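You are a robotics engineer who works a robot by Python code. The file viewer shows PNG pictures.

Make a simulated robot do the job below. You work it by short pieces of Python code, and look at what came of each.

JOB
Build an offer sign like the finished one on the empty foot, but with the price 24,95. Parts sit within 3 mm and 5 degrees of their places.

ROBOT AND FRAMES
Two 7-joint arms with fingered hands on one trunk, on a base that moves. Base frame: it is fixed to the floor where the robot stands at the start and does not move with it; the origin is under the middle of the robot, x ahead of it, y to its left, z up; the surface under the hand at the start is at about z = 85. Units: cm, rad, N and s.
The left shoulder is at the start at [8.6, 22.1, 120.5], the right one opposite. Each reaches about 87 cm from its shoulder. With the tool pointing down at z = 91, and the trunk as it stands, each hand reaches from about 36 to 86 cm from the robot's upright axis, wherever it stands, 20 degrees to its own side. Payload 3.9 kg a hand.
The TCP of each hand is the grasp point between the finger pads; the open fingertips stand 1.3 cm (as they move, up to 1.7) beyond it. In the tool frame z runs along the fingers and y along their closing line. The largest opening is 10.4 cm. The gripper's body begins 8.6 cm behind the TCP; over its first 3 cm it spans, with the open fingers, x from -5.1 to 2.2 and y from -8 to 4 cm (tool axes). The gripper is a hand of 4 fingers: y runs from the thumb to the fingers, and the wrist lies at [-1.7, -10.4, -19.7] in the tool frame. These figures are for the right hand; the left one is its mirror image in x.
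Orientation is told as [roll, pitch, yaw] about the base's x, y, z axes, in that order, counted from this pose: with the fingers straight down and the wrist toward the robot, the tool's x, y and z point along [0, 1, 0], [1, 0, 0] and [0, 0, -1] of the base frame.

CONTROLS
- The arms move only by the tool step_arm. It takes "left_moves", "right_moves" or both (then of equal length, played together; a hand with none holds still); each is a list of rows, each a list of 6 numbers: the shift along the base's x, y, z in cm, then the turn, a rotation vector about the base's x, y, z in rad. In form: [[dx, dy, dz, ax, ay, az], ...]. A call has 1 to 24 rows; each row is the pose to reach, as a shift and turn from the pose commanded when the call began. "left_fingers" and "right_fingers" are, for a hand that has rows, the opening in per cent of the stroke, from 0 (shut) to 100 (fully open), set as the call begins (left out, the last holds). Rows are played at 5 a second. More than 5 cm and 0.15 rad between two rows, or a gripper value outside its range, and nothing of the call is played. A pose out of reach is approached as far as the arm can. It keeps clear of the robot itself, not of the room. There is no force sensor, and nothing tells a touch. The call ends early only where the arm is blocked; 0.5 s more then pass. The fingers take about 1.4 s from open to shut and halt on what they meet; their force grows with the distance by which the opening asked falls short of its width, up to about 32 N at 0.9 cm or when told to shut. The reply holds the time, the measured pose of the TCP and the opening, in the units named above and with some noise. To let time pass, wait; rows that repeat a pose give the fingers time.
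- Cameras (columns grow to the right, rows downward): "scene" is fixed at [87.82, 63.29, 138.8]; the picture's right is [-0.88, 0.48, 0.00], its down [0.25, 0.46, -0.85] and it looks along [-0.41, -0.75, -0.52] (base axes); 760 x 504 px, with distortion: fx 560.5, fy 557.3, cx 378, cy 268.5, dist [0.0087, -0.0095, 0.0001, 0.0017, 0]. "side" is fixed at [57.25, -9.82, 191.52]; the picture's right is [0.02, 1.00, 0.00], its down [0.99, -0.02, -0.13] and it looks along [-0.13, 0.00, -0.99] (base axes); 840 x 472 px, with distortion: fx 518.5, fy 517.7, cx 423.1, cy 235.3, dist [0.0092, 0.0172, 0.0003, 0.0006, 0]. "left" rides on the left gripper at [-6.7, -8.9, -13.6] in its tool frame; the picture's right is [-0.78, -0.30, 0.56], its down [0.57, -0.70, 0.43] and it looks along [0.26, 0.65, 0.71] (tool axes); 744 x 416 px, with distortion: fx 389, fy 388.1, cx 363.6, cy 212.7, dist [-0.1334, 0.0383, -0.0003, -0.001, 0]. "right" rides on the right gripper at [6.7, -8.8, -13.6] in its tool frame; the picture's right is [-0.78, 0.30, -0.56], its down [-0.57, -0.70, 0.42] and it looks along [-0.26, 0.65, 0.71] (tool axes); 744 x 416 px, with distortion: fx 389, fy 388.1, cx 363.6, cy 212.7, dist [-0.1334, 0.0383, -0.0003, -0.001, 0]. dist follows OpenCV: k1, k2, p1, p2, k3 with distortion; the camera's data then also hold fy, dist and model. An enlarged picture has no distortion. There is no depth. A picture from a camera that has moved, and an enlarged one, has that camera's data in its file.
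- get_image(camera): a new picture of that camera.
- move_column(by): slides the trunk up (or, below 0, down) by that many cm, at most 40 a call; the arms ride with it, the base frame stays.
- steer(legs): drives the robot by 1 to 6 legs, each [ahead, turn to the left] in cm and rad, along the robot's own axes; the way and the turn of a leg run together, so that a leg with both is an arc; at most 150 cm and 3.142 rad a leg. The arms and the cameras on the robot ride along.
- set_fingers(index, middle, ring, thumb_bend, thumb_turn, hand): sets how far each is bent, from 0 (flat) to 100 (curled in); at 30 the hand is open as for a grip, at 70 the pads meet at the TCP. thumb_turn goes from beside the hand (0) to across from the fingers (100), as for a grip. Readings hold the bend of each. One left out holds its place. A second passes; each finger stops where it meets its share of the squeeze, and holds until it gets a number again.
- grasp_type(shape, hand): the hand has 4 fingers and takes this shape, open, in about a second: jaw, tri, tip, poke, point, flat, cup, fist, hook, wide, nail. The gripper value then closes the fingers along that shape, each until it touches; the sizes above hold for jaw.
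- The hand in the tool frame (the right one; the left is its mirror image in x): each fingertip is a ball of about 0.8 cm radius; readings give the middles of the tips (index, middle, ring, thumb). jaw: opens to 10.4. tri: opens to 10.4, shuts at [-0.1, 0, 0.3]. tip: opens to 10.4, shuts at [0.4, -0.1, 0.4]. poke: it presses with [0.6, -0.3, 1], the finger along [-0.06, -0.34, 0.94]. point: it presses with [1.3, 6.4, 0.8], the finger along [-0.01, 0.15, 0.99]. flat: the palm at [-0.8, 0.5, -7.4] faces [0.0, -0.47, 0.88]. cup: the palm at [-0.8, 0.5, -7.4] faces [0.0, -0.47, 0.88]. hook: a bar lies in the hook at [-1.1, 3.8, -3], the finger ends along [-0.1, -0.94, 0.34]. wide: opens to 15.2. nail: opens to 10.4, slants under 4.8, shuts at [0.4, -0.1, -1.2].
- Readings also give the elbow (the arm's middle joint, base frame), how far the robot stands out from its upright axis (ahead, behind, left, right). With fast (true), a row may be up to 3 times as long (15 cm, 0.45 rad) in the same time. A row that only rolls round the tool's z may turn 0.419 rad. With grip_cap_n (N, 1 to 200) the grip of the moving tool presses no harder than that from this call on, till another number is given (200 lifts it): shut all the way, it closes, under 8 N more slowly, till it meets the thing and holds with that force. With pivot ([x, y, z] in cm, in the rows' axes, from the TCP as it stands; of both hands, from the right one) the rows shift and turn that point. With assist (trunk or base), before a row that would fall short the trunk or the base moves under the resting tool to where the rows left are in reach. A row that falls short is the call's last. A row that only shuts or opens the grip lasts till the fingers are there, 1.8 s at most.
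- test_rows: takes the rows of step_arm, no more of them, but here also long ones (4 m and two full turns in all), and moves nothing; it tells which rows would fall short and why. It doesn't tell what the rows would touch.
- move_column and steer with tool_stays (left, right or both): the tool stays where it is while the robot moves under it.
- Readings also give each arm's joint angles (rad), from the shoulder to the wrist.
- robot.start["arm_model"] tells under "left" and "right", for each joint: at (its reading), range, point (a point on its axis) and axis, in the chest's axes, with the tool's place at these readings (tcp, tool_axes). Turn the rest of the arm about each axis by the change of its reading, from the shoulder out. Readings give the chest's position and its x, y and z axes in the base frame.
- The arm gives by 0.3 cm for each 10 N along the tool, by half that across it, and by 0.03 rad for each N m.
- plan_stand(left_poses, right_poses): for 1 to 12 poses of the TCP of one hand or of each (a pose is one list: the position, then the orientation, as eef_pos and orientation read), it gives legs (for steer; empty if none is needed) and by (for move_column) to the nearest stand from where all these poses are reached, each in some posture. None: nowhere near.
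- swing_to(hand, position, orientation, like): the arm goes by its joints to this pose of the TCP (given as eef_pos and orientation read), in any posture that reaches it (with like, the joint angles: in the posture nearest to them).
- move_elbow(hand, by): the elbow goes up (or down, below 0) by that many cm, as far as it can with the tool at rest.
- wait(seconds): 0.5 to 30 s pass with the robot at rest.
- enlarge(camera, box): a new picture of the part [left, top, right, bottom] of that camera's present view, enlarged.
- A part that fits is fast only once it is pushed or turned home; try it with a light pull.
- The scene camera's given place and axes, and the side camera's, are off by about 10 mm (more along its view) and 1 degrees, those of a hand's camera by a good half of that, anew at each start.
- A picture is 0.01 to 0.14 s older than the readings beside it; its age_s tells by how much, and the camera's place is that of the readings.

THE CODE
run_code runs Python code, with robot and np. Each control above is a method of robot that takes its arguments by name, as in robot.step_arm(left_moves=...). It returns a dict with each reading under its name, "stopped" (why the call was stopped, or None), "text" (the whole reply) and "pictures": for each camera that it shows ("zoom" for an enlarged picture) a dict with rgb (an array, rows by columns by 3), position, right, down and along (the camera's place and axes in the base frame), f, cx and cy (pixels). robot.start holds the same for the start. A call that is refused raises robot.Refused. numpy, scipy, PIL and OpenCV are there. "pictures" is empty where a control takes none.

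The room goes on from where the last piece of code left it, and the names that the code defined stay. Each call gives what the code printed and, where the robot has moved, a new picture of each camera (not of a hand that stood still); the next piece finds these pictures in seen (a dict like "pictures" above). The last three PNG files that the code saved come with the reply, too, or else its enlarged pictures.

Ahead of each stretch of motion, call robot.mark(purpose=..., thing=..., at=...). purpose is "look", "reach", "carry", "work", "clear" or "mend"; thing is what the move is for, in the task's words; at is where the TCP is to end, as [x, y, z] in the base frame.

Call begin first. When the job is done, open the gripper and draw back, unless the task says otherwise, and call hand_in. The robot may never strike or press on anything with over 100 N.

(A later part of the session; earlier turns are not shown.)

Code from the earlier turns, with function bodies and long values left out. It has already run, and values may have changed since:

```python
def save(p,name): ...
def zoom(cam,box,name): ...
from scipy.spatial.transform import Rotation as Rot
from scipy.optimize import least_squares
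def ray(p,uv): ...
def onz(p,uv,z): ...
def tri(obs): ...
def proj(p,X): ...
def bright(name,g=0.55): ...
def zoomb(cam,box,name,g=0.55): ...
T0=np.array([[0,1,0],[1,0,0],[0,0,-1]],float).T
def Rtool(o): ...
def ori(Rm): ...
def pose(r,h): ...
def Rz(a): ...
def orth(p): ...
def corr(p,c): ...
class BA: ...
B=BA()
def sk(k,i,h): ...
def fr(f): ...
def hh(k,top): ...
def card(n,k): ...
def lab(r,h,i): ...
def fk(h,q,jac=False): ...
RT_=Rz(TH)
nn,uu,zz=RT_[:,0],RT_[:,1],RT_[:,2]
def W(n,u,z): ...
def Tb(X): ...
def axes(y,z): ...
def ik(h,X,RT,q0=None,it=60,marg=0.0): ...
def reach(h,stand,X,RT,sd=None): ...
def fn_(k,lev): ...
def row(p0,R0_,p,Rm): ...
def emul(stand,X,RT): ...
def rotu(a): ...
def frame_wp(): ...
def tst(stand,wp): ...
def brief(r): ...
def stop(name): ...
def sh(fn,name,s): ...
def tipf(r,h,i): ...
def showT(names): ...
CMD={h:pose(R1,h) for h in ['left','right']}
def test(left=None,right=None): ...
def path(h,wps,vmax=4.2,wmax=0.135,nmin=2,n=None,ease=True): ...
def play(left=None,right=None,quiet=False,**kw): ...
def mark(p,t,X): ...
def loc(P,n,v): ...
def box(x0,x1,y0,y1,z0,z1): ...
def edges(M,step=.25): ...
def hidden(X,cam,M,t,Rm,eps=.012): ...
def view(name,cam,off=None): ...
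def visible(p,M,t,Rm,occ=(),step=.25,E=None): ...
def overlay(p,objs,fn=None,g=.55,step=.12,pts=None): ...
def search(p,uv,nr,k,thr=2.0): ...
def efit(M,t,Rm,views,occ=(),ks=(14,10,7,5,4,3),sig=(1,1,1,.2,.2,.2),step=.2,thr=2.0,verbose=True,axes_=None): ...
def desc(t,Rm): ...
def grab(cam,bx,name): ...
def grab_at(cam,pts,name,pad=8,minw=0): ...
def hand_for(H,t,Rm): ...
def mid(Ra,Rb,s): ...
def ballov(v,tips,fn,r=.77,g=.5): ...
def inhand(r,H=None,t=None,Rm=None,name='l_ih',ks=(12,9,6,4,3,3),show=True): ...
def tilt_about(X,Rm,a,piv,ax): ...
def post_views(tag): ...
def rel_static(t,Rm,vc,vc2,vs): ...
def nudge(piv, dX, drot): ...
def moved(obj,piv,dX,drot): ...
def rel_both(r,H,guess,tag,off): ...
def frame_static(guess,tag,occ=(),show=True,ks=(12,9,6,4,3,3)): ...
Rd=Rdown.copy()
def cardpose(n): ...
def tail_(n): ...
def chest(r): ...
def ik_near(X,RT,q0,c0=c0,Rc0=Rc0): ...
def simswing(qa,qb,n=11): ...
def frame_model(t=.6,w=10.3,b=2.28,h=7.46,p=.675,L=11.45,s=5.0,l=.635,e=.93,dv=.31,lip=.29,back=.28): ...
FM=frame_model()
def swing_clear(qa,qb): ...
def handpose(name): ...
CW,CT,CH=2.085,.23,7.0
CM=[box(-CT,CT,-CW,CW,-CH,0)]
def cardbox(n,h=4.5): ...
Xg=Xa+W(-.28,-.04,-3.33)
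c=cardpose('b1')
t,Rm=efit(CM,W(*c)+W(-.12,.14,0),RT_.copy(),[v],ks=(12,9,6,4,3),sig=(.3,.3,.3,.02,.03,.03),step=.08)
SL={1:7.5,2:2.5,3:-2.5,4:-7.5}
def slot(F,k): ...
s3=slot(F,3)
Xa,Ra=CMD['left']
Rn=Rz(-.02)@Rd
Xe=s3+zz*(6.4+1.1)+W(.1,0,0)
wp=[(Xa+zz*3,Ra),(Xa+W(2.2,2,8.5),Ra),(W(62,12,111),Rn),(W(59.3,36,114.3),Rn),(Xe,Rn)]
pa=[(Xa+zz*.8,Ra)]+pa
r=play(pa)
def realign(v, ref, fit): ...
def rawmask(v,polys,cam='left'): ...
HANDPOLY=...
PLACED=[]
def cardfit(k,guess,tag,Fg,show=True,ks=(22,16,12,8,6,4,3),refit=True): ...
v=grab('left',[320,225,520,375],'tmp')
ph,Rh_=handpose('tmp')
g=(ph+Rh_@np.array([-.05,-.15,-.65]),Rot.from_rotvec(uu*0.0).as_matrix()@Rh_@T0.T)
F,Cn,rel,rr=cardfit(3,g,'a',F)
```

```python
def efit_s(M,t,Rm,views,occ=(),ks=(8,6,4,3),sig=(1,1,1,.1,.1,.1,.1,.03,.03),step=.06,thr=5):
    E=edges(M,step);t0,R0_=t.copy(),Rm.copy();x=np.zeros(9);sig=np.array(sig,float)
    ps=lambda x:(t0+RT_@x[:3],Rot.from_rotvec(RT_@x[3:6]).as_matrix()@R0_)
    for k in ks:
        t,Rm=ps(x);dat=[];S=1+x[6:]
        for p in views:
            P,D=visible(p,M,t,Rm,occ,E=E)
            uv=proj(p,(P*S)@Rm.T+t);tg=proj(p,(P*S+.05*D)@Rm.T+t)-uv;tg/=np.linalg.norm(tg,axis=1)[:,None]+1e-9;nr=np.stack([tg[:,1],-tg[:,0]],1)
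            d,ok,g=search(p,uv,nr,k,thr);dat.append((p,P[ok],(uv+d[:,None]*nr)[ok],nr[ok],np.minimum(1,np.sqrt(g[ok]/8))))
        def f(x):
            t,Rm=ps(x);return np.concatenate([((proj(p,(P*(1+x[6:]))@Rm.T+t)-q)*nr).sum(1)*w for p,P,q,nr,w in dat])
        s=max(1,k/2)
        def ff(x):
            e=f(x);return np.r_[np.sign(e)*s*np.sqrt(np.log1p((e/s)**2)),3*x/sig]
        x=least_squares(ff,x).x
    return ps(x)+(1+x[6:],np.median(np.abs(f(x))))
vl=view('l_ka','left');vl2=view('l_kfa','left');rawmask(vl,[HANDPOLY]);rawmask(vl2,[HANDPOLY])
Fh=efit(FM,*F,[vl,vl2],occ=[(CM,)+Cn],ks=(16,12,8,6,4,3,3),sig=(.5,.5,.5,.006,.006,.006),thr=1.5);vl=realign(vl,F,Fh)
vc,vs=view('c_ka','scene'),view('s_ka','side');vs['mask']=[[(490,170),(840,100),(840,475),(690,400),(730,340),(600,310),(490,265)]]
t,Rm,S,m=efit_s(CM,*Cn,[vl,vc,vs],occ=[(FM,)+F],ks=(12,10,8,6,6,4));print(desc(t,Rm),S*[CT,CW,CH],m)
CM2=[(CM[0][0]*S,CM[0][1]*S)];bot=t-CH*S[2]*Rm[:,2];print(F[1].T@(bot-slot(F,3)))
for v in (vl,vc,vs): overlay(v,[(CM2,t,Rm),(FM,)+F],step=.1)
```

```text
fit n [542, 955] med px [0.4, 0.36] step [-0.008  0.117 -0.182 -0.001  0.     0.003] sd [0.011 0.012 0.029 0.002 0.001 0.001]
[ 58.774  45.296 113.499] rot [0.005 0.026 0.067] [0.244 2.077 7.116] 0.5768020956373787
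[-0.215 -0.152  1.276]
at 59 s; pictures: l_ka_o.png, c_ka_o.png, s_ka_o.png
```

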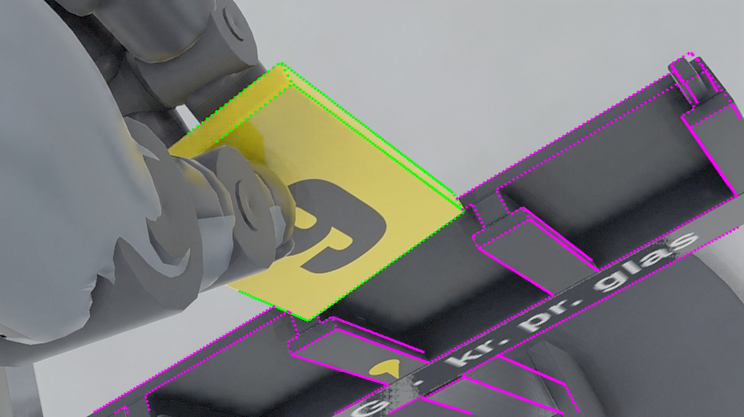

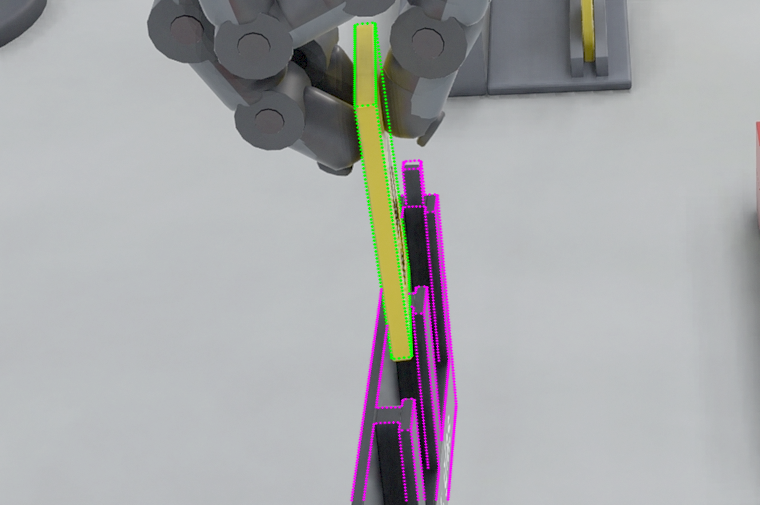

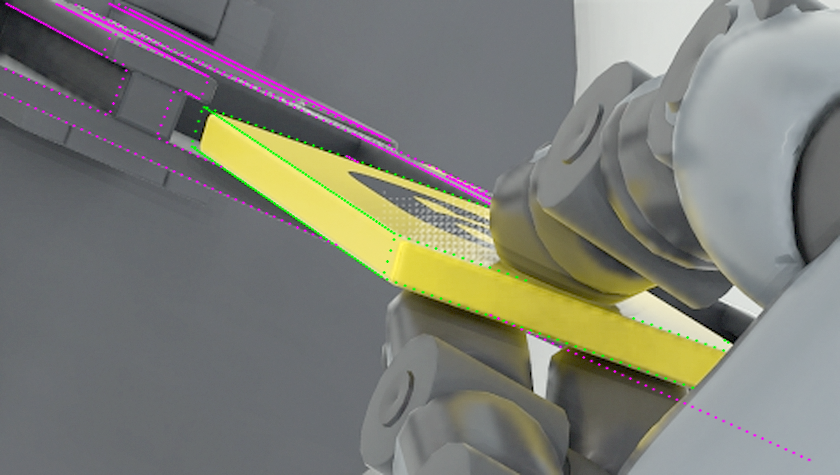

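```python
CW,CT,CH=2.08,.24,7.1;CM=[box(-CT,CT,-CW,CW,-CH,0)]
Cn=(t,Rm);dX=[.215,.13,-.92];dr=[-.005,-.033,-.087]
r=play(path('left',[nudge(bot,dX,dr)],n=3));R25=r
F,Cn,rel,rr=cardfit(3,moved(Cn,bot,dX,dr),'b',F,ks=(14,10,8,6,4,3))
```

```text
t=60.3 stopped=None
 left table-frame [ 58.851  45.721 111.77 ] ori [ 0.001 -0.034 -0.1  ] gap 0.0
 right table-frame [ 37.396 -56.816 107.76 ] ori [ 0.001 -0.    -0.317] gap 10.34
 q [1.642, 2.026, -1.438, 1.789, 1.805, -1.07, 0.161] elbow [ 13.287  47.908 123.51 ] chest [0.1, 0.03, 112.69] base [-0.07, 0.05, -0.551]
 meas-cmd [-0.077  0.069  0.048] [ 0.006 -0.001  0.007] tips [[-0.71, 0.68, 0.4], [1.12, 0.52, 0.45], [2.96, -0.35, -6.39], [-0.12, -0.96, 0.31]] bend [70.0, 70.0, 100.0, 68.0, 100.0]
{"left joints allow a turn about the tool's z of": [1.571, -2.793]}
fit n [345, 811, 301] med px [0.33, 0.29, 0.57] step [-0.002 -0.014 -0.007 -0.     0.    -0.   ] sd [0.004 0.021 0.016 0.002 0.001 0.   ]
fit n [477, 882] med px [0.44, 0.33] step [ 0.013  0.073 -0.139 -0.     0.001  0.003] sd [0.011 0.011 0.028 0.002 0.002 0.001]
fit n [406, 545, 436] med px [0.61, 0.29, 0.68] step [-0.02   0.114  0.003  0.004  0.002  0.006] sd [0.003 0.01  0.01  0.002 0.001 0.001]
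frame [58.911 47.953 97.641] rot [-0.001 -0.007 -0.02 ]
card [ 58.732  45.569 112.584] rot [ 0.005 -0.005 -0.013]
BOTTOM-slot [-0.045  0.139  0.38 ] rot rel [0.006 0.002 0.006]
at 60 s; pictures: scene, left, side, l_kb_o.png, c_kb_o.png, s_kb_o.png
```

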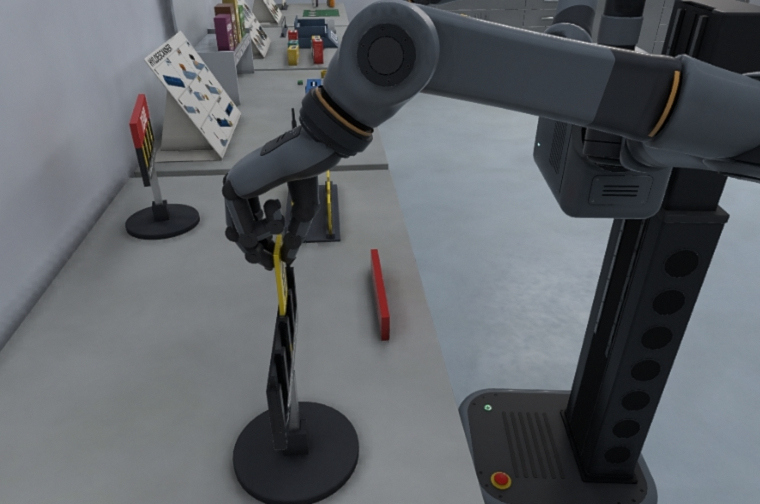

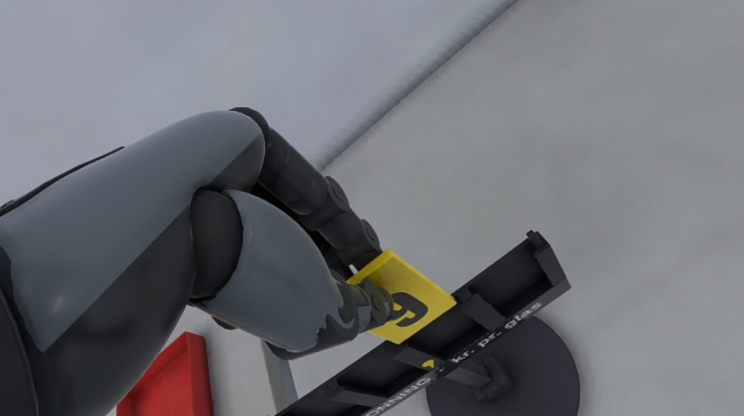

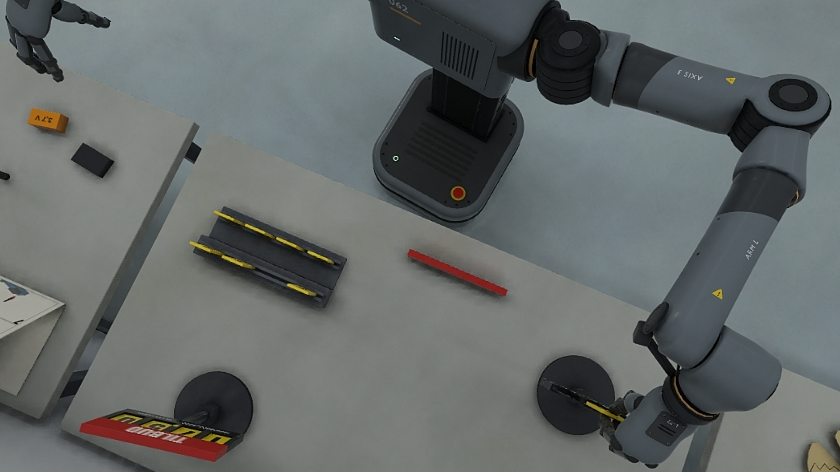

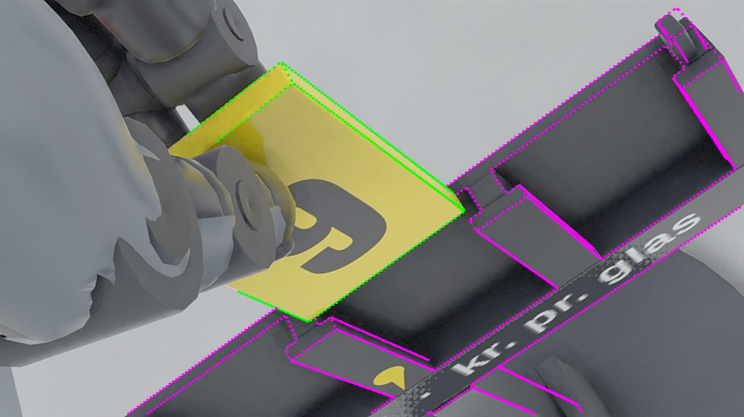

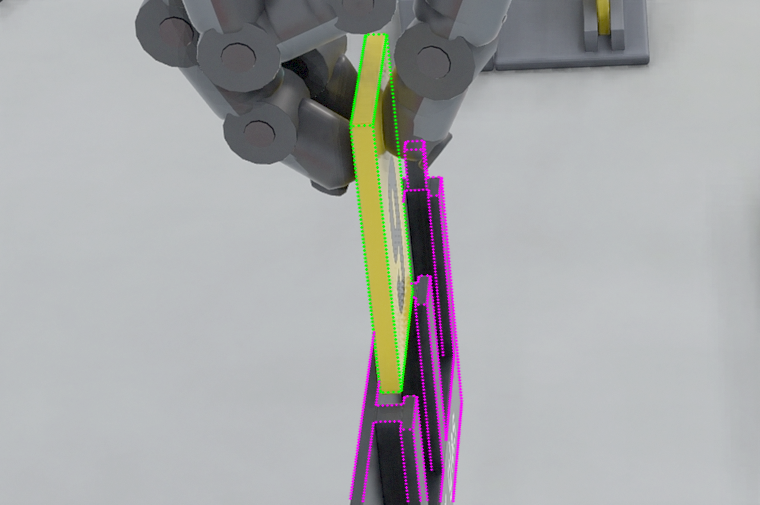

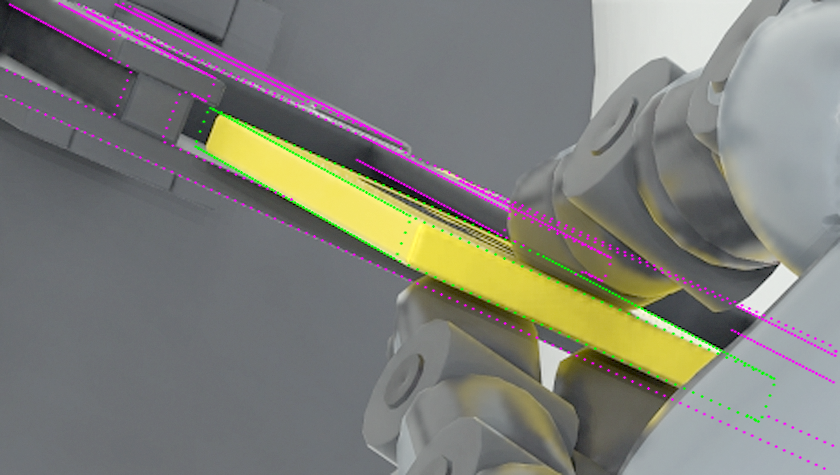

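```python
def start_in(rel,depth=.6):
    Xa,Ra=CMD['left'];lt=F[1]@np.array([-rel[0],-rel[1],0]);h=rel[2]
    rows=[(Xa+lt-zz*d,Ra) for d in (h*.25,h*.75,h+depth*.45,h+depth)]
    return play(rows),lt-zz*(h+depth)
r,d=start_in(rel);R26=r
F,Cn,rel,rr=cardfit(3,(Cn[0]+d,Cn[1]),'c',F,ks=(14,10,8,6,4,3))
```

```text
t=61.4 stopped=None
 left table-frame [ 58.907  45.647 110.81 ] ori [ 0.    -0.035 -0.101] gap 0.0
 right table-frame [ 37.405 -56.812 107.76 ] ori [ 0.001 -0.    -0.317] gap 10.34
 q [1.627, 2.032, -1.45, 1.805, 1.798, -1.042, 0.168] elbow [ 13.219  47.889 123.53 ] chest [0.12, 0.03, 112.69] base [-0.07, 0.05, -0.551]
 meas-cmd [-0.064  0.135  0.067] [ 0.005 -0.002  0.006] tips [[-0.71, 0.68, 0.4], [1.12, 0.52, 0.45], [2.96, -0.35, -6.39], [-0.12, -0.96, 0.31]] bend [70.0, 70.0, 100.0, 68.0, 100.0]
{"left joints allow a turn about the tool's z of": [1.571, -2.793]}
fit n [334, 805, 317] med px [0.3, 0.32, 0.82] step [-0.007  0.017  0.006  0.     0.001  0.   ] sd [0.004 0.024 0.018 0.002 0.001 0.   ]
fit n [494, 884] med px [0.49, 0.36] step [-0.039  0.053 -0.259 -0.002 -0.001  0.001] sd [0.011 0.01  0.026 0.002 0.001 0.001]
fit n [339, 494, 444] med px [0.26, 0.29, 0.61] step [ 0.045  0.07   0.006 -0.002  0.003  0.001] sd [0.003 0.009 0.01  0.002 0.001 0.001]
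frame [58.904 47.969 97.648] rot [-0.001 -0.005 -0.02 ]
card [ 58.82   45.499 111.61 ] rot [ 0.002 -0.002 -0.012]
BOTTOM-slot [ 0.016  0.039 -0.6  ] rot rel [0.004 0.003 0.007]
at 61 s; pictures: scene, left, side, l_kc_o.png, c_kc_o.png, s_kc_o.png
```

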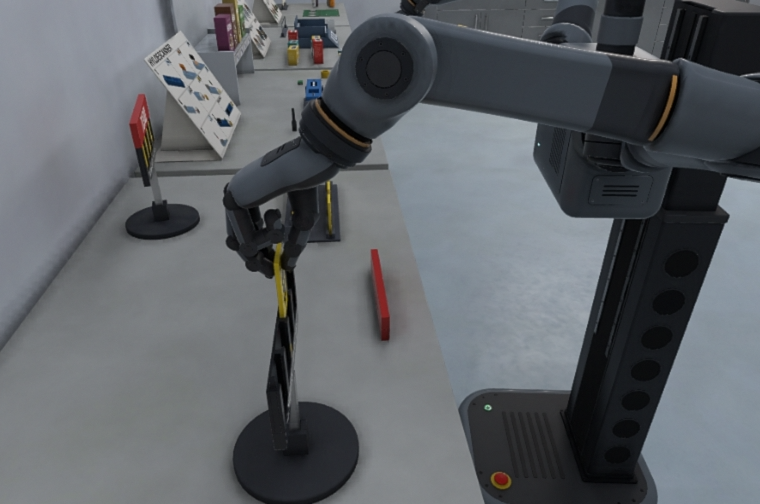

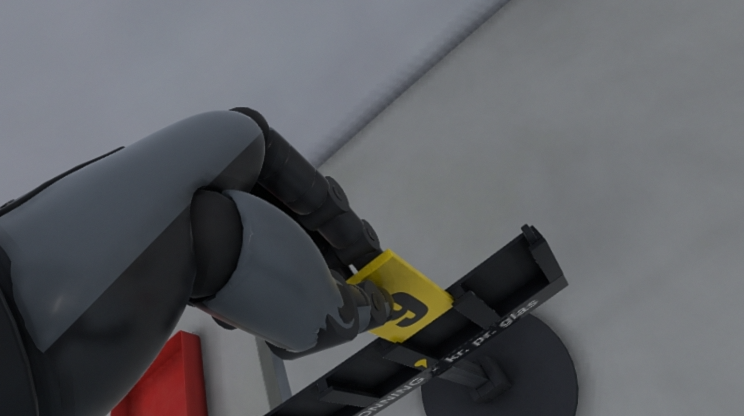

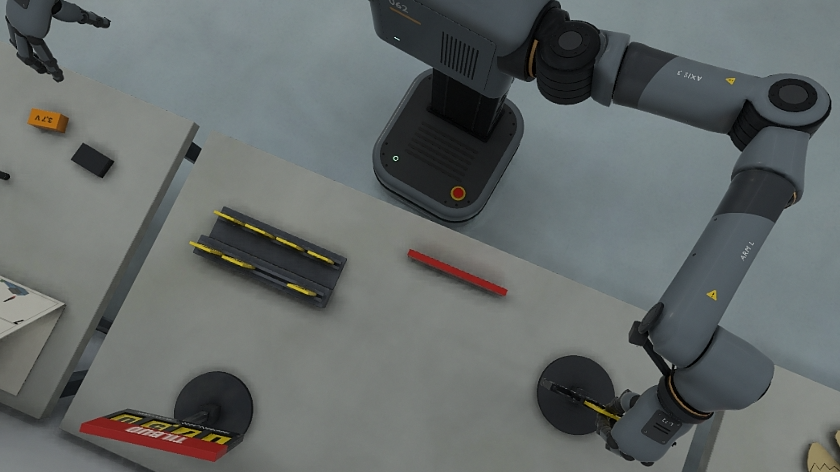

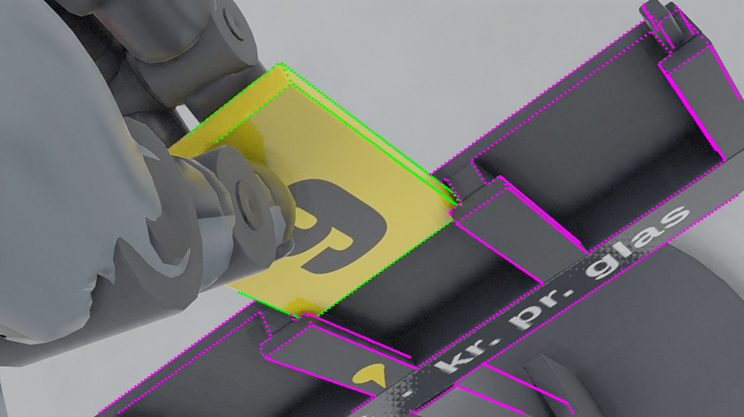

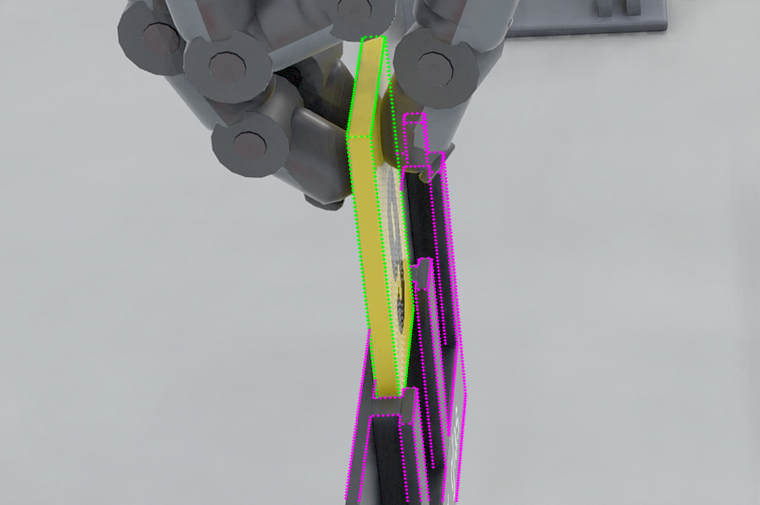

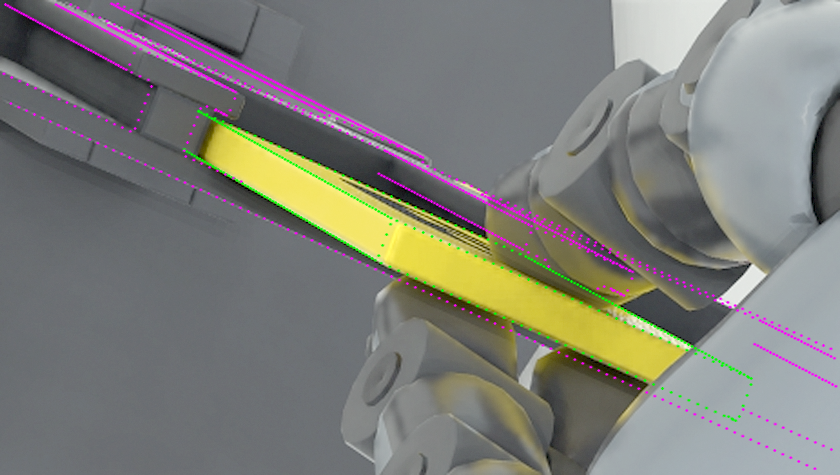

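```python
ph,Rh_=handpose('l_kc');HC=(Rh_.T@(Cn[0]-ph),Rh_.T@Cn[1]);print(HC[0],Rot.from_matrix(T0@HC[1]).as_rotvec())
REF=dict(cmd=CMD['left'],card=Cn)   # commanded pose against the card's true place
def slide(rel,stop_=.45):
    Xa,Ra=CMD['left'];D=5.18+rel[2]-stop_;ax=-F[1][:,2];lt=F[1]@np.array([-rel[0],-rel[1],0])
    return play([(Xa+lt*min(1,f*2)+ax*D*f,Ra) for f in (.15,.42,.7,.9,1)])
r=slide(rel);R27=r
v=grab('left',[300,200,520,375],'tmp');save(v,'a.png')
```

```text
[-0.241 -0.055 -0.881] [0.004 0.032 0.089]
t=62.9 stopped=None
 left table-frame [ 58.881  45.558 106.52 ] ori [ 0.    -0.034 -0.103] gap 0.0
 right table-frame [ 37.396 -56.816 107.76 ] ori [ 0.001 -0.    -0.317] gap 10.34
 q [1.56, 2.049, -1.497, 1.862, 1.772, -0.923, 0.185] elbow [ 12.973  48.118 123.4  ] chest [0.1, 0.03, 112.69] base [-0.07, 0.05, -0.551]
 meas-cmd [-0.095  0.09  -0.093] [ 0.005 -0.001  0.004] tips [[-0.71, 0.68, 0.4], [1.12, 0.52, 0.45], [2.96, -0.35, -6.39], [-0.12, -0.96, 0.31]] bend [70.0, 70.0, 100.0, 68.0, 100.0]
{"left joints allow a turn about the tool's z of": [1.745, -2.967]}
at 63 s; pictures: scene, left, side, a.png
```

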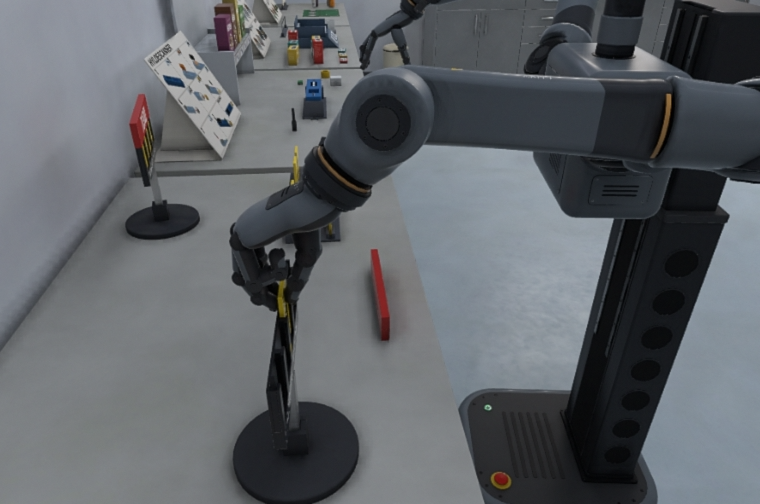

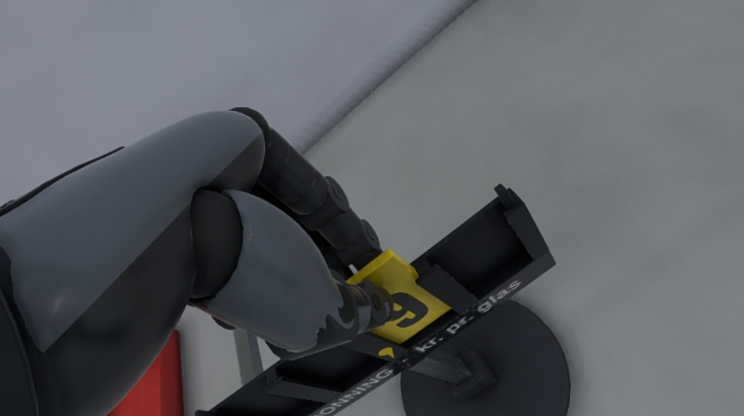

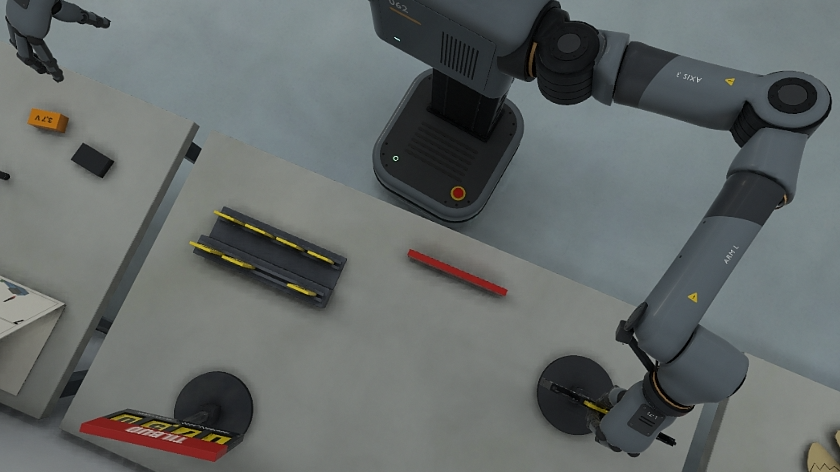

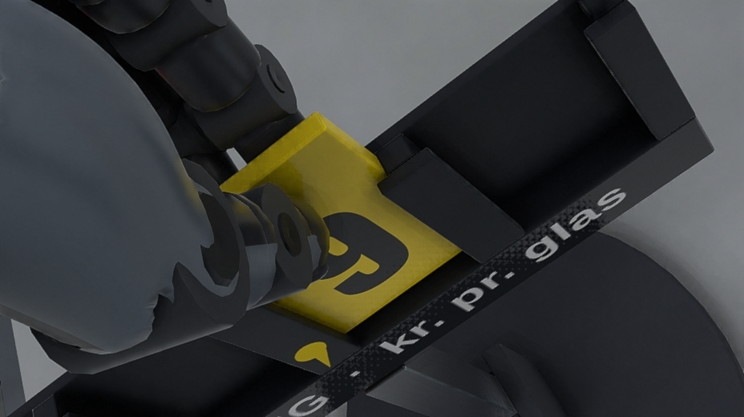

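```python
Rpick=Rz(-.085)@rotu(-.02)@Rd
OFF=np.array([-.2,-.1,-.0])
def to_card(n,nm,prev):
    Xa,Ra=CMD['left'];mark('clear',prev,Xa+zz*4)
    r=play([(Xa,Ra)],left_fingers=26,quiet=True)
    c=cardpose(n);Xp=W(*(c+OFF))+zz*2.6
    mark('reach',nm,W(c[0],c[1],c[2]-.7))
    ua=Tb(Xa)[1]
    wp=[(Xa+zz*3.2,Ra),(W(59.2,min(ua-6,37),111),Ra),(W(max(c[0],58.5),c[1]+22,106),Rpick),(Xp+W(0,4,2.8 if n[0]=='b' else 3.6),Rpick),(Xp,Rpick)]
    pa=[(Xa+zz*1.2,Ra)]+path('left',wp,vmax=4.5);tt=test(pa[:24]);print(len(pa),tt,test(wp+[(Xp-zz*3.4,Rpick)]))
    if 'every' not in tt: return None
    return play(pa)
def card_offset(n,group):
    v=grab('left',[300,105,744,416],'l_c1');rawmask(v,[HANDPOLY+[],[(330,280),(385,300),(412,320),(408,360),(330,385)]]);ph,Rh_=handpose('l_c1')
    c=cardpose(n);GM=[(lo-c,hi-c) for lo,hi in [cardbox(m) for m in group]]
    t,Rm=efit(GM,W(*c),RT_.copy(),[v],ks=(16,12,9,6,4,3),sig=(.3,.3,.15,.004,.004,.004),step=.1,thr=5);h=Rh_.T@(t-ph)
    print('hand by cam',Tb(ph),'card',Tb(t),c,'card top in hand',h);overlay(v,[(GM,t,Rm)]);return Rh_@(h-np.array([-.05,-.12,-.7]))
r=to_card('b3','digit card 4','digit card 9');R28=r
if r: 
    dG=card_offset('b3',['b2','b3','f3']);print(Tb(dG))
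    PLACED=[(slot(F,3)+F[1][:,2]*(CH-5.18),F[1])]
    F=frame_static(F,'c',occ=[(CM,)+PLACED[0]])
```

```text
{"left joints allow a turn about the tool's z of": [1.745, -2.967]}
21 every row is in reach every row is in reach
t=69.0 stopped=None
 left table-frame [ 60.43  -28.096  98.8  ] ori [ 0.003 -0.019 -0.081] gap 2.66
 right table-frame [ 37.394 -56.861 107.74 ] ori [ 0.001 -0.    -0.317] gap 10.34
 q [1.81, 0.122, -1.503, 1.108, 1.176, -1.306, 1.492] elbow [ 37.265   7.352 119.35 ] chest [0.09, -0.01, 112.71] base [-0.07, 0.05, -0.551]
 meas-cmd [-0.25   0.149  0.293] [0.004 0.001 0.004] tips [[-0.86, 2.16, 0.36], [1.09, 2.04, 0.44], [2.97, -0.7, -5.38], [-0.01, -2.29, 0.24]] bend [59.0, 59.0, 95.0, 59.0, 100.0]
{"left joints allow a turn about the tool's z of": [1.571, -0.349]}
fit n [301] med px [0.2] step [-0.103  0.077  0.032 -0.001  0.001 -0.   ] sd [0.022 0.02  0.052 0.003 0.004 0.002]
hand by cam [ 60.432 -28.116  98.909] card [ 60.777 -28.068  95.939] [ 60.88  -28.145  95.907] card top in hand [0.058 0.283 2.976]
[ 0.482  0.09  -3.667]
fit n [902, 743, 958] med px [0.32, 0.35, 0.44] step [ 0.006 -0.02  -0.009 -0.001 -0.    -0.001] sd [0.005 0.03  0.022 0.003 0.001 0.   ]
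frame [58.91  47.95  97.639] rot [-0.002 -0.006 -0.02 ] top centre [ 58.867  47.968 105.099]
at 69 s; pictures: scene, left, side, l_c1_o.png, c_ftc_o.png, s_fc_o.png
```

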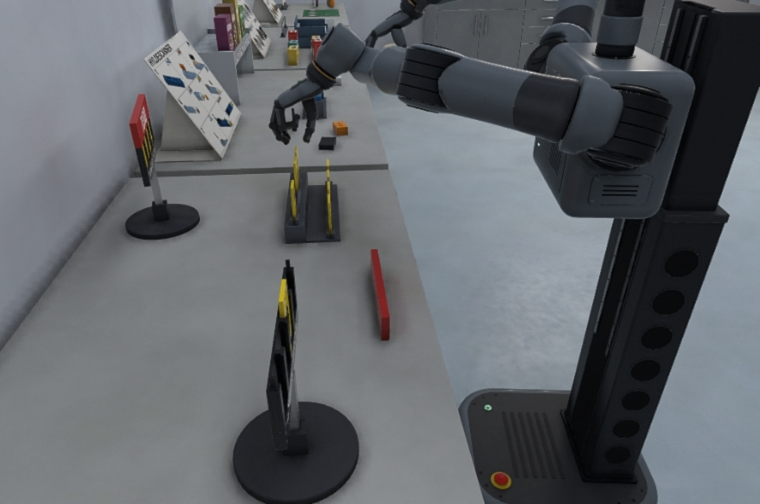

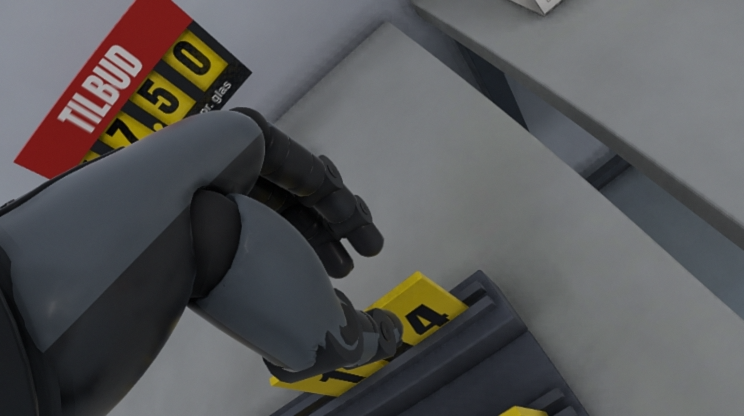

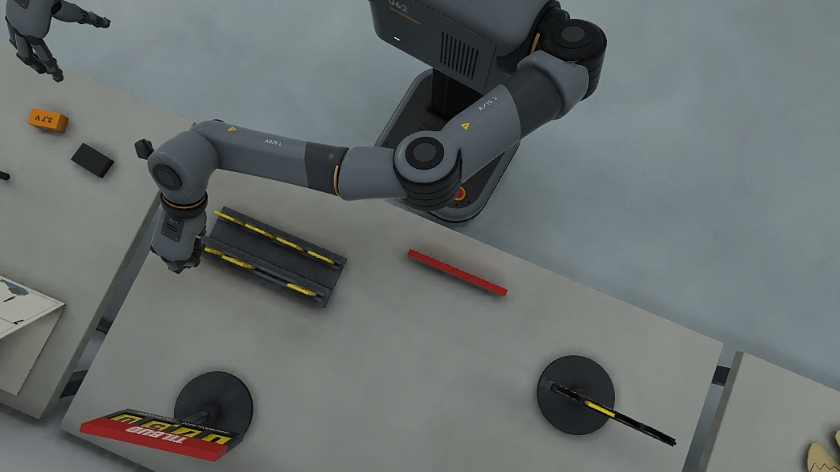

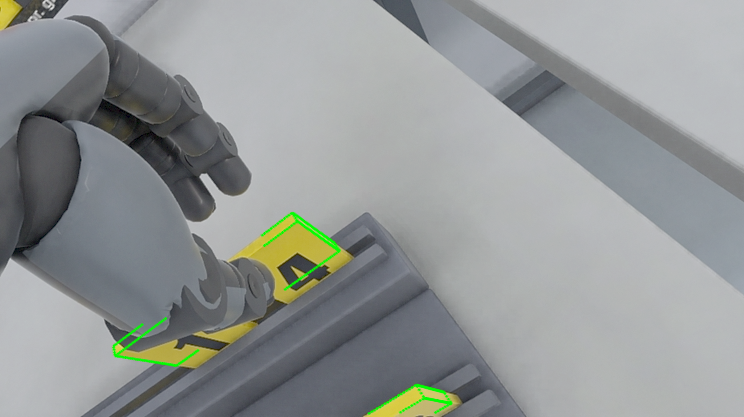

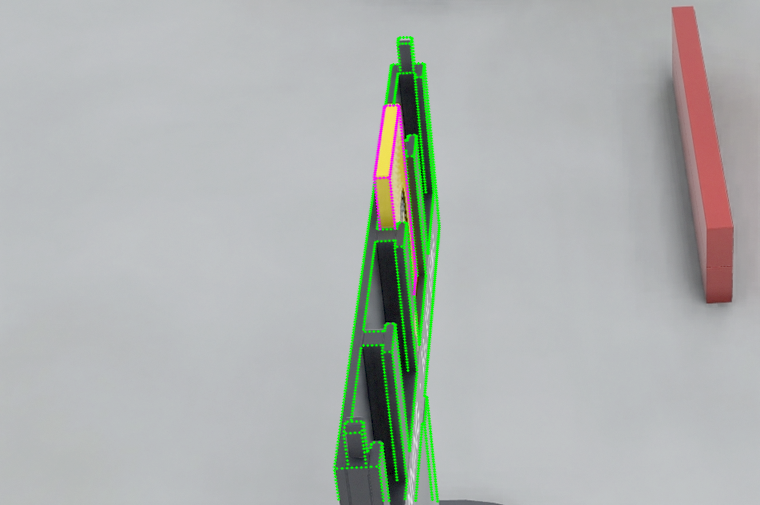

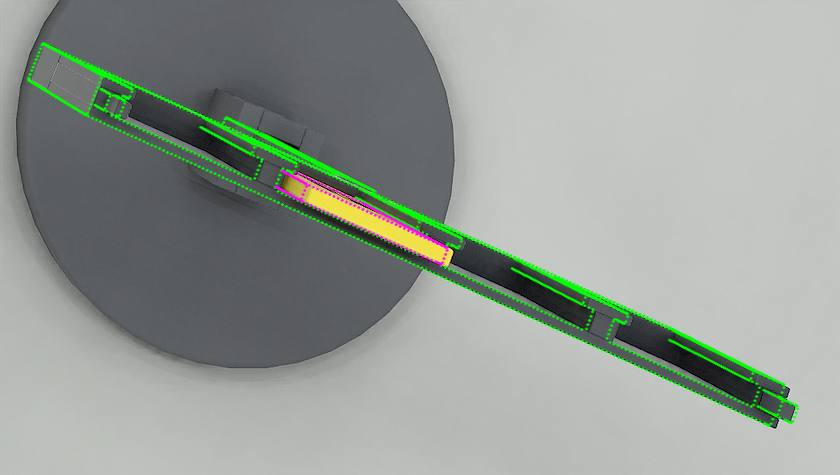

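```python
def grip_card(dG):
    Xa,Ra=CMD['left'];Xg=Xa+dG
    r=play(path('left',[(Xg+zz*1.6,Ra),(Xg,Ra)],vmax=1.6),quiet=True)
    return play([CMD['left']],left_fingers=0,grip_cap_n=9)
def carry_card(k,nm,front,gap=.75,dz=0):
    s=slot(F,k);mark('carry',nm,s+zz*1.5)
    Xa,Ra=CMD['left'];ua=Tb(Xa)[1]
    Xr,Rr=REF['cmd'];Xe=Xr+(s+zz*(CH+gap+dz)-REF['card'][0]);Re=Rr
    if front: w0=[(Xa+zz*3,Ra),(Xa+W(-.5,1.5,8.5),Ra)]
    else: w0=[(Xa+zz*3,Ra),(Xa+W(1.5,2,8.8),Ra)]
    te=Tb(Xe)
    wp=w0+[(W(58.5 if front else 61,14,110.5),Re),(W(te[0],min(35,te[1]-7),114.6),Re),(W(te[0],te[1]-.9,114.5),Re),(Xe+zz*.9,Re),(Xe,Re)]
    pa=[(Xa+zz*.8,Ra)]+path('left',wp[:-1],vmax=4.5)+[(Xe+zz*.3,Re),(Xe,Re)]
    tt=test(pa[:24]);print(len(pa),tt,test(wp+[(Xe-zz*5.5,Re)]));print(np.array([Tb(p[0]) for p in pa[-8:]]))
    if 'every' not in tt: return None
    return play(pa)
def held_guess():
    v=grab('left',[320,225,520,375],'tmp');ph,Rh_=handpose('tmp');return ph+Rh_@HC[0],Rh_@HC[1]
r=grip_card(dG)
r=carry_card(2,'digit card 4',False);R29=r
if r: F,Cn,rel,rr=cardfit(2,held_guess(),'a',F)
```

```text
{"left joints allow a turn about the tool's z of": [1.571, -0.349]}
t=72.1 stopped=None
 left table-frame [ 61.042 -27.897  94.77 ] ori [ 0.003 -0.021 -0.081] gap 0.04
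 right table-frame [ 37.395 -56.838 107.75 ] ori [ 0.003 -0.    -0.317] gap 10.34
 q [1.752, 0.101, -1.552, 1.093, 1.131, -1.251, 1.524] elbow [ 37.792   7.085 117.46 ] chest [0.09, 0.01, 112.71] base [-0.07, 0.05, -0.551]
 meas-cmd [-0.12   0.258 -0.071] [ 0.004 -0.001  0.004] tips [[-0.72, 0.74, 0.34], [1.16, 0.51, 0.43], [3.01, -0.67, -5.99], [0.03, -1.12, 0.33]] bend [70.0, 70.0, 99.0, 68.0, 100.0]
{"left joints allow a turn about the tool's z of": [1.571, -0.349]}
25 every row is in reach every row is in reach
[[ 59.074  34.191 114.588]
 [ 59.068  38.494 114.598]
 [ 59.068  42.797 114.584]
 [ 59.068  47.101 114.548]
 [ 59.068  49.958 114.157]
 [ 59.068  50.481 112.975]
 [ 59.068  50.481 112.375]
 [ 59.068  50.481 112.075]]
t=77.7 stopped=None
 left table-frame [ 59.333  50.535 112.19 ] ori [-0.005 -0.033 -0.1  ] gap 0.12
 right table-frame [ 37.392 -56.807 107.77 ] ori [ 0.001 -0.    -0.317] gap 10.34
 q [1.482, 1.997, -1.3, 1.616, 1.895, -1.087, 0.003] elbow [ 14.326  47.818 123.69 ] chest [-0.02, -0.02, 112.68] base [-0.07, 0.05, -0.551]
 meas-cmd [0.266 0.054 0.115] [-0.     0.     0.007] tips [[-0.72, 0.74, 0.34], [1.16, 0.51, 0.43], [3.06, -0.53, -6.34], [0.0, -0.97, 0.22]] bend [70.0, 71.0, 100.0, 68.0, 100.0]
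{"left joints allow a turn about the tool's z of": [1.222, -2.618]}
fit n [469, 748, 282] med px [0.28, 0.33, 0.53] step [-0.002 -0.028 -0.007  0.     0.001  0.001] sd [0.005 0.024 0.018 0.002 0.001 0.   ]
fit n [543, 923] med px [0.44, 0.38] step [-0.081  0.17  -0.098  0.002 -0.002  0.001] sd [0.01  0.006 0.025 0.001 0.002 0.001]
fit n [371, 471, 470] med px [0.51, 0.34, 0.6] step [ 0.087 -0.041  0.437 -0.02   0.031  0.02 ] sd [0.003 0.01  0.012 0.002 0.001 0.001]
frame [58.908 47.921 97.632] rot [-0.002 -0.005 -0.019]
card [ 59.139  50.37  113.471] rot [-0.018  0.029  0.009]
BOTTOM-slot [ 0.028 -0.199  1.287] rot rel [-0.016  0.033  0.028]
at 78 s; pictures: scene, left, side, l_ka_o.png, c_ka_o.png, s_ka_o.png
```

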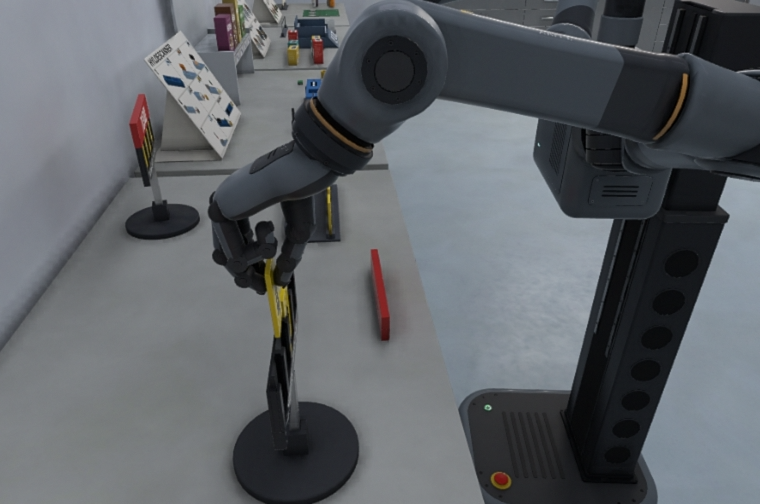

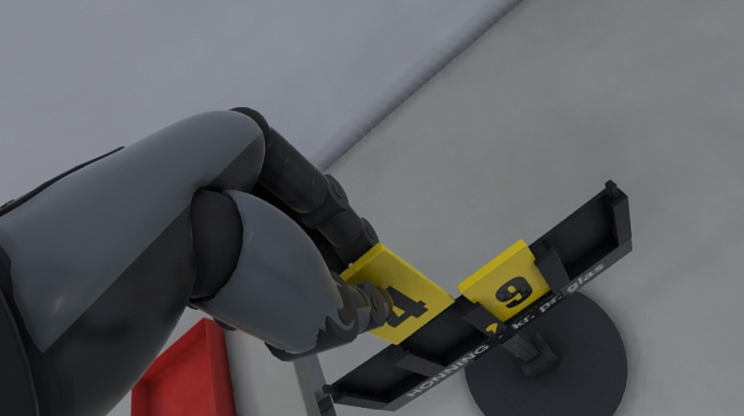

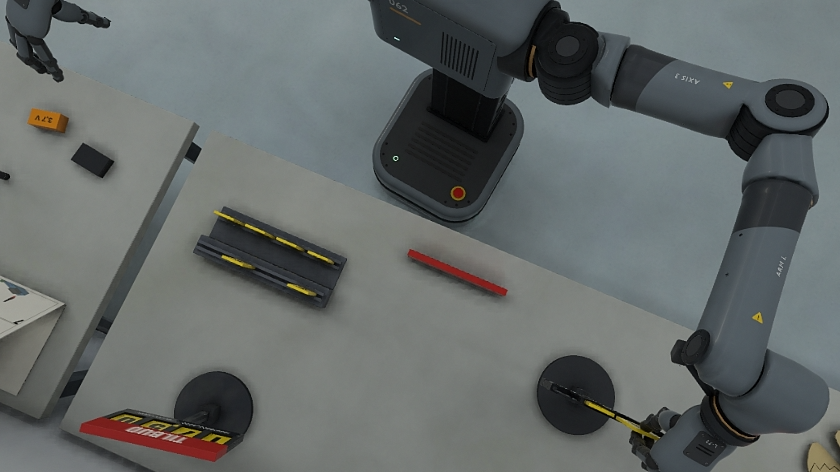

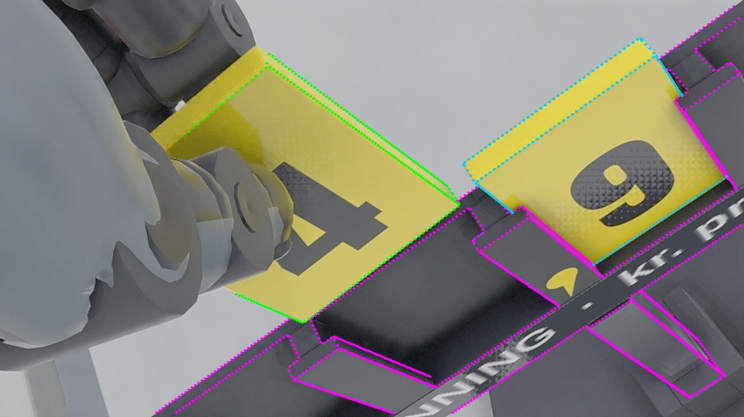

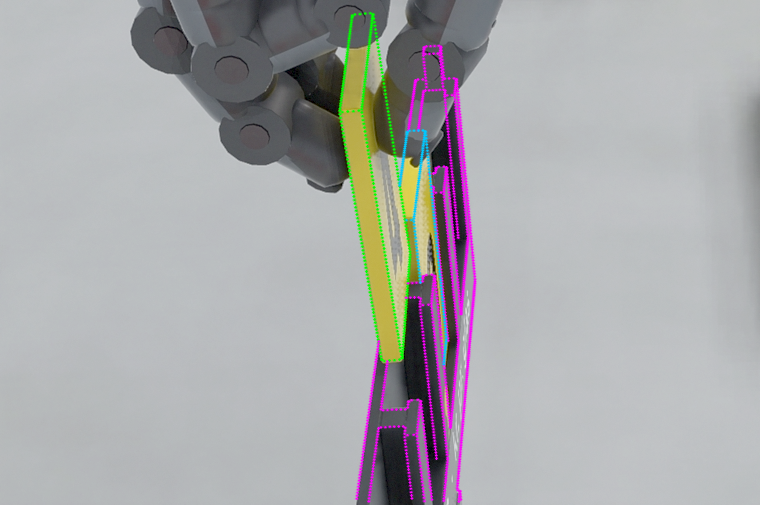

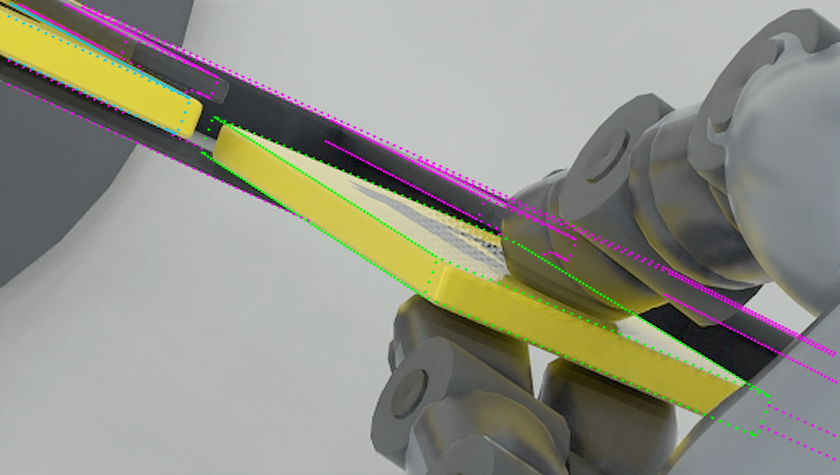

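```python
def lineup(k,rel,rr,Cn,gap=.35,tag='b',show=False):
    bot=Cn[0]-CH*Cn[1][:,2];dX=Tb(F[1]@np.array([-rel[0],-rel[1],gap-rel[2]]));dr=Tb(F[1]@-rr)
    r=play(path('left',[nudge(bot,dX,dr)],n=3))
    return cardfit(k,moved(Cn,bot,dX,dr),tag,F,ks=(14,10,8,6,4,3),show=show)
F,Cn,rel,rr=lineup(2,rel,rr,Cn,show=True)
```

```text
t=78.7 stopped=None
 left table-frame [ 58.778  50.745 111.08 ] ori [ 0.013 -0.07  -0.133] gap 0.12
 right table-frame [ 37.37  -56.806 107.78 ] ori [ 0.001 -0.    -0.317] gap 10.34
 q [1.464, 2.039, -1.321, 1.66, 1.92, -1.016, -0.049] elbow [ 13.431  47.93  124.09 ] chest [-0.04, -0.01, 112.68] base [-0.07, 0.05, -0.551]
 meas-cmd [-0.084  0.158 -0.062] [ 0.    -0.004  0.002] tips [[-0.72, 0.74, 0.34], [1.16, 0.51, 0.43], [3.06, -0.53, -6.34], [0.0, -0.97, 0.22]] bend [70.0, 71.0, 100.0, 68.0, 100.0]
{"left joints allow a turn about the tool's z of": [1.222, -2.793]}
fit n [427, 717, 267] med px [0.32, 0.34, 0.55] step [ 0.004 -0.005 -0.009  0.    -0.001 -0.   ] sd [0.005 0.024 0.019 0.002 0.001 0.   ]
fit n [536, 904] med px [0.58, 0.4] step [-0.015  0.048 -0.094 -0.002 -0.002 -0.001] sd [0.011 0.006 0.023 0.001 0.002 0.001]
fit n [354, 437, 444] med px [0.78, 0.39, 0.37] step [-0.158  0.093 -0.14   0.004  0.001  0.   ] sd [0.003 0.011 0.011 0.002 0.001 0.001]
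frame [58.911 47.917 97.623] rot [-0.002 -0.006 -0.02 ]
card [ 58.724  50.545 112.396] rot [ 0.002 -0.004 -0.019]
BOTTOM-slot [-0.165  0.121  0.22 ] rot rel [0.003 0.002 0.001]
at 79 s; pictures: scene, left, side, l_kb_o.png, c_kb_o.png, s_kb_o.png
```

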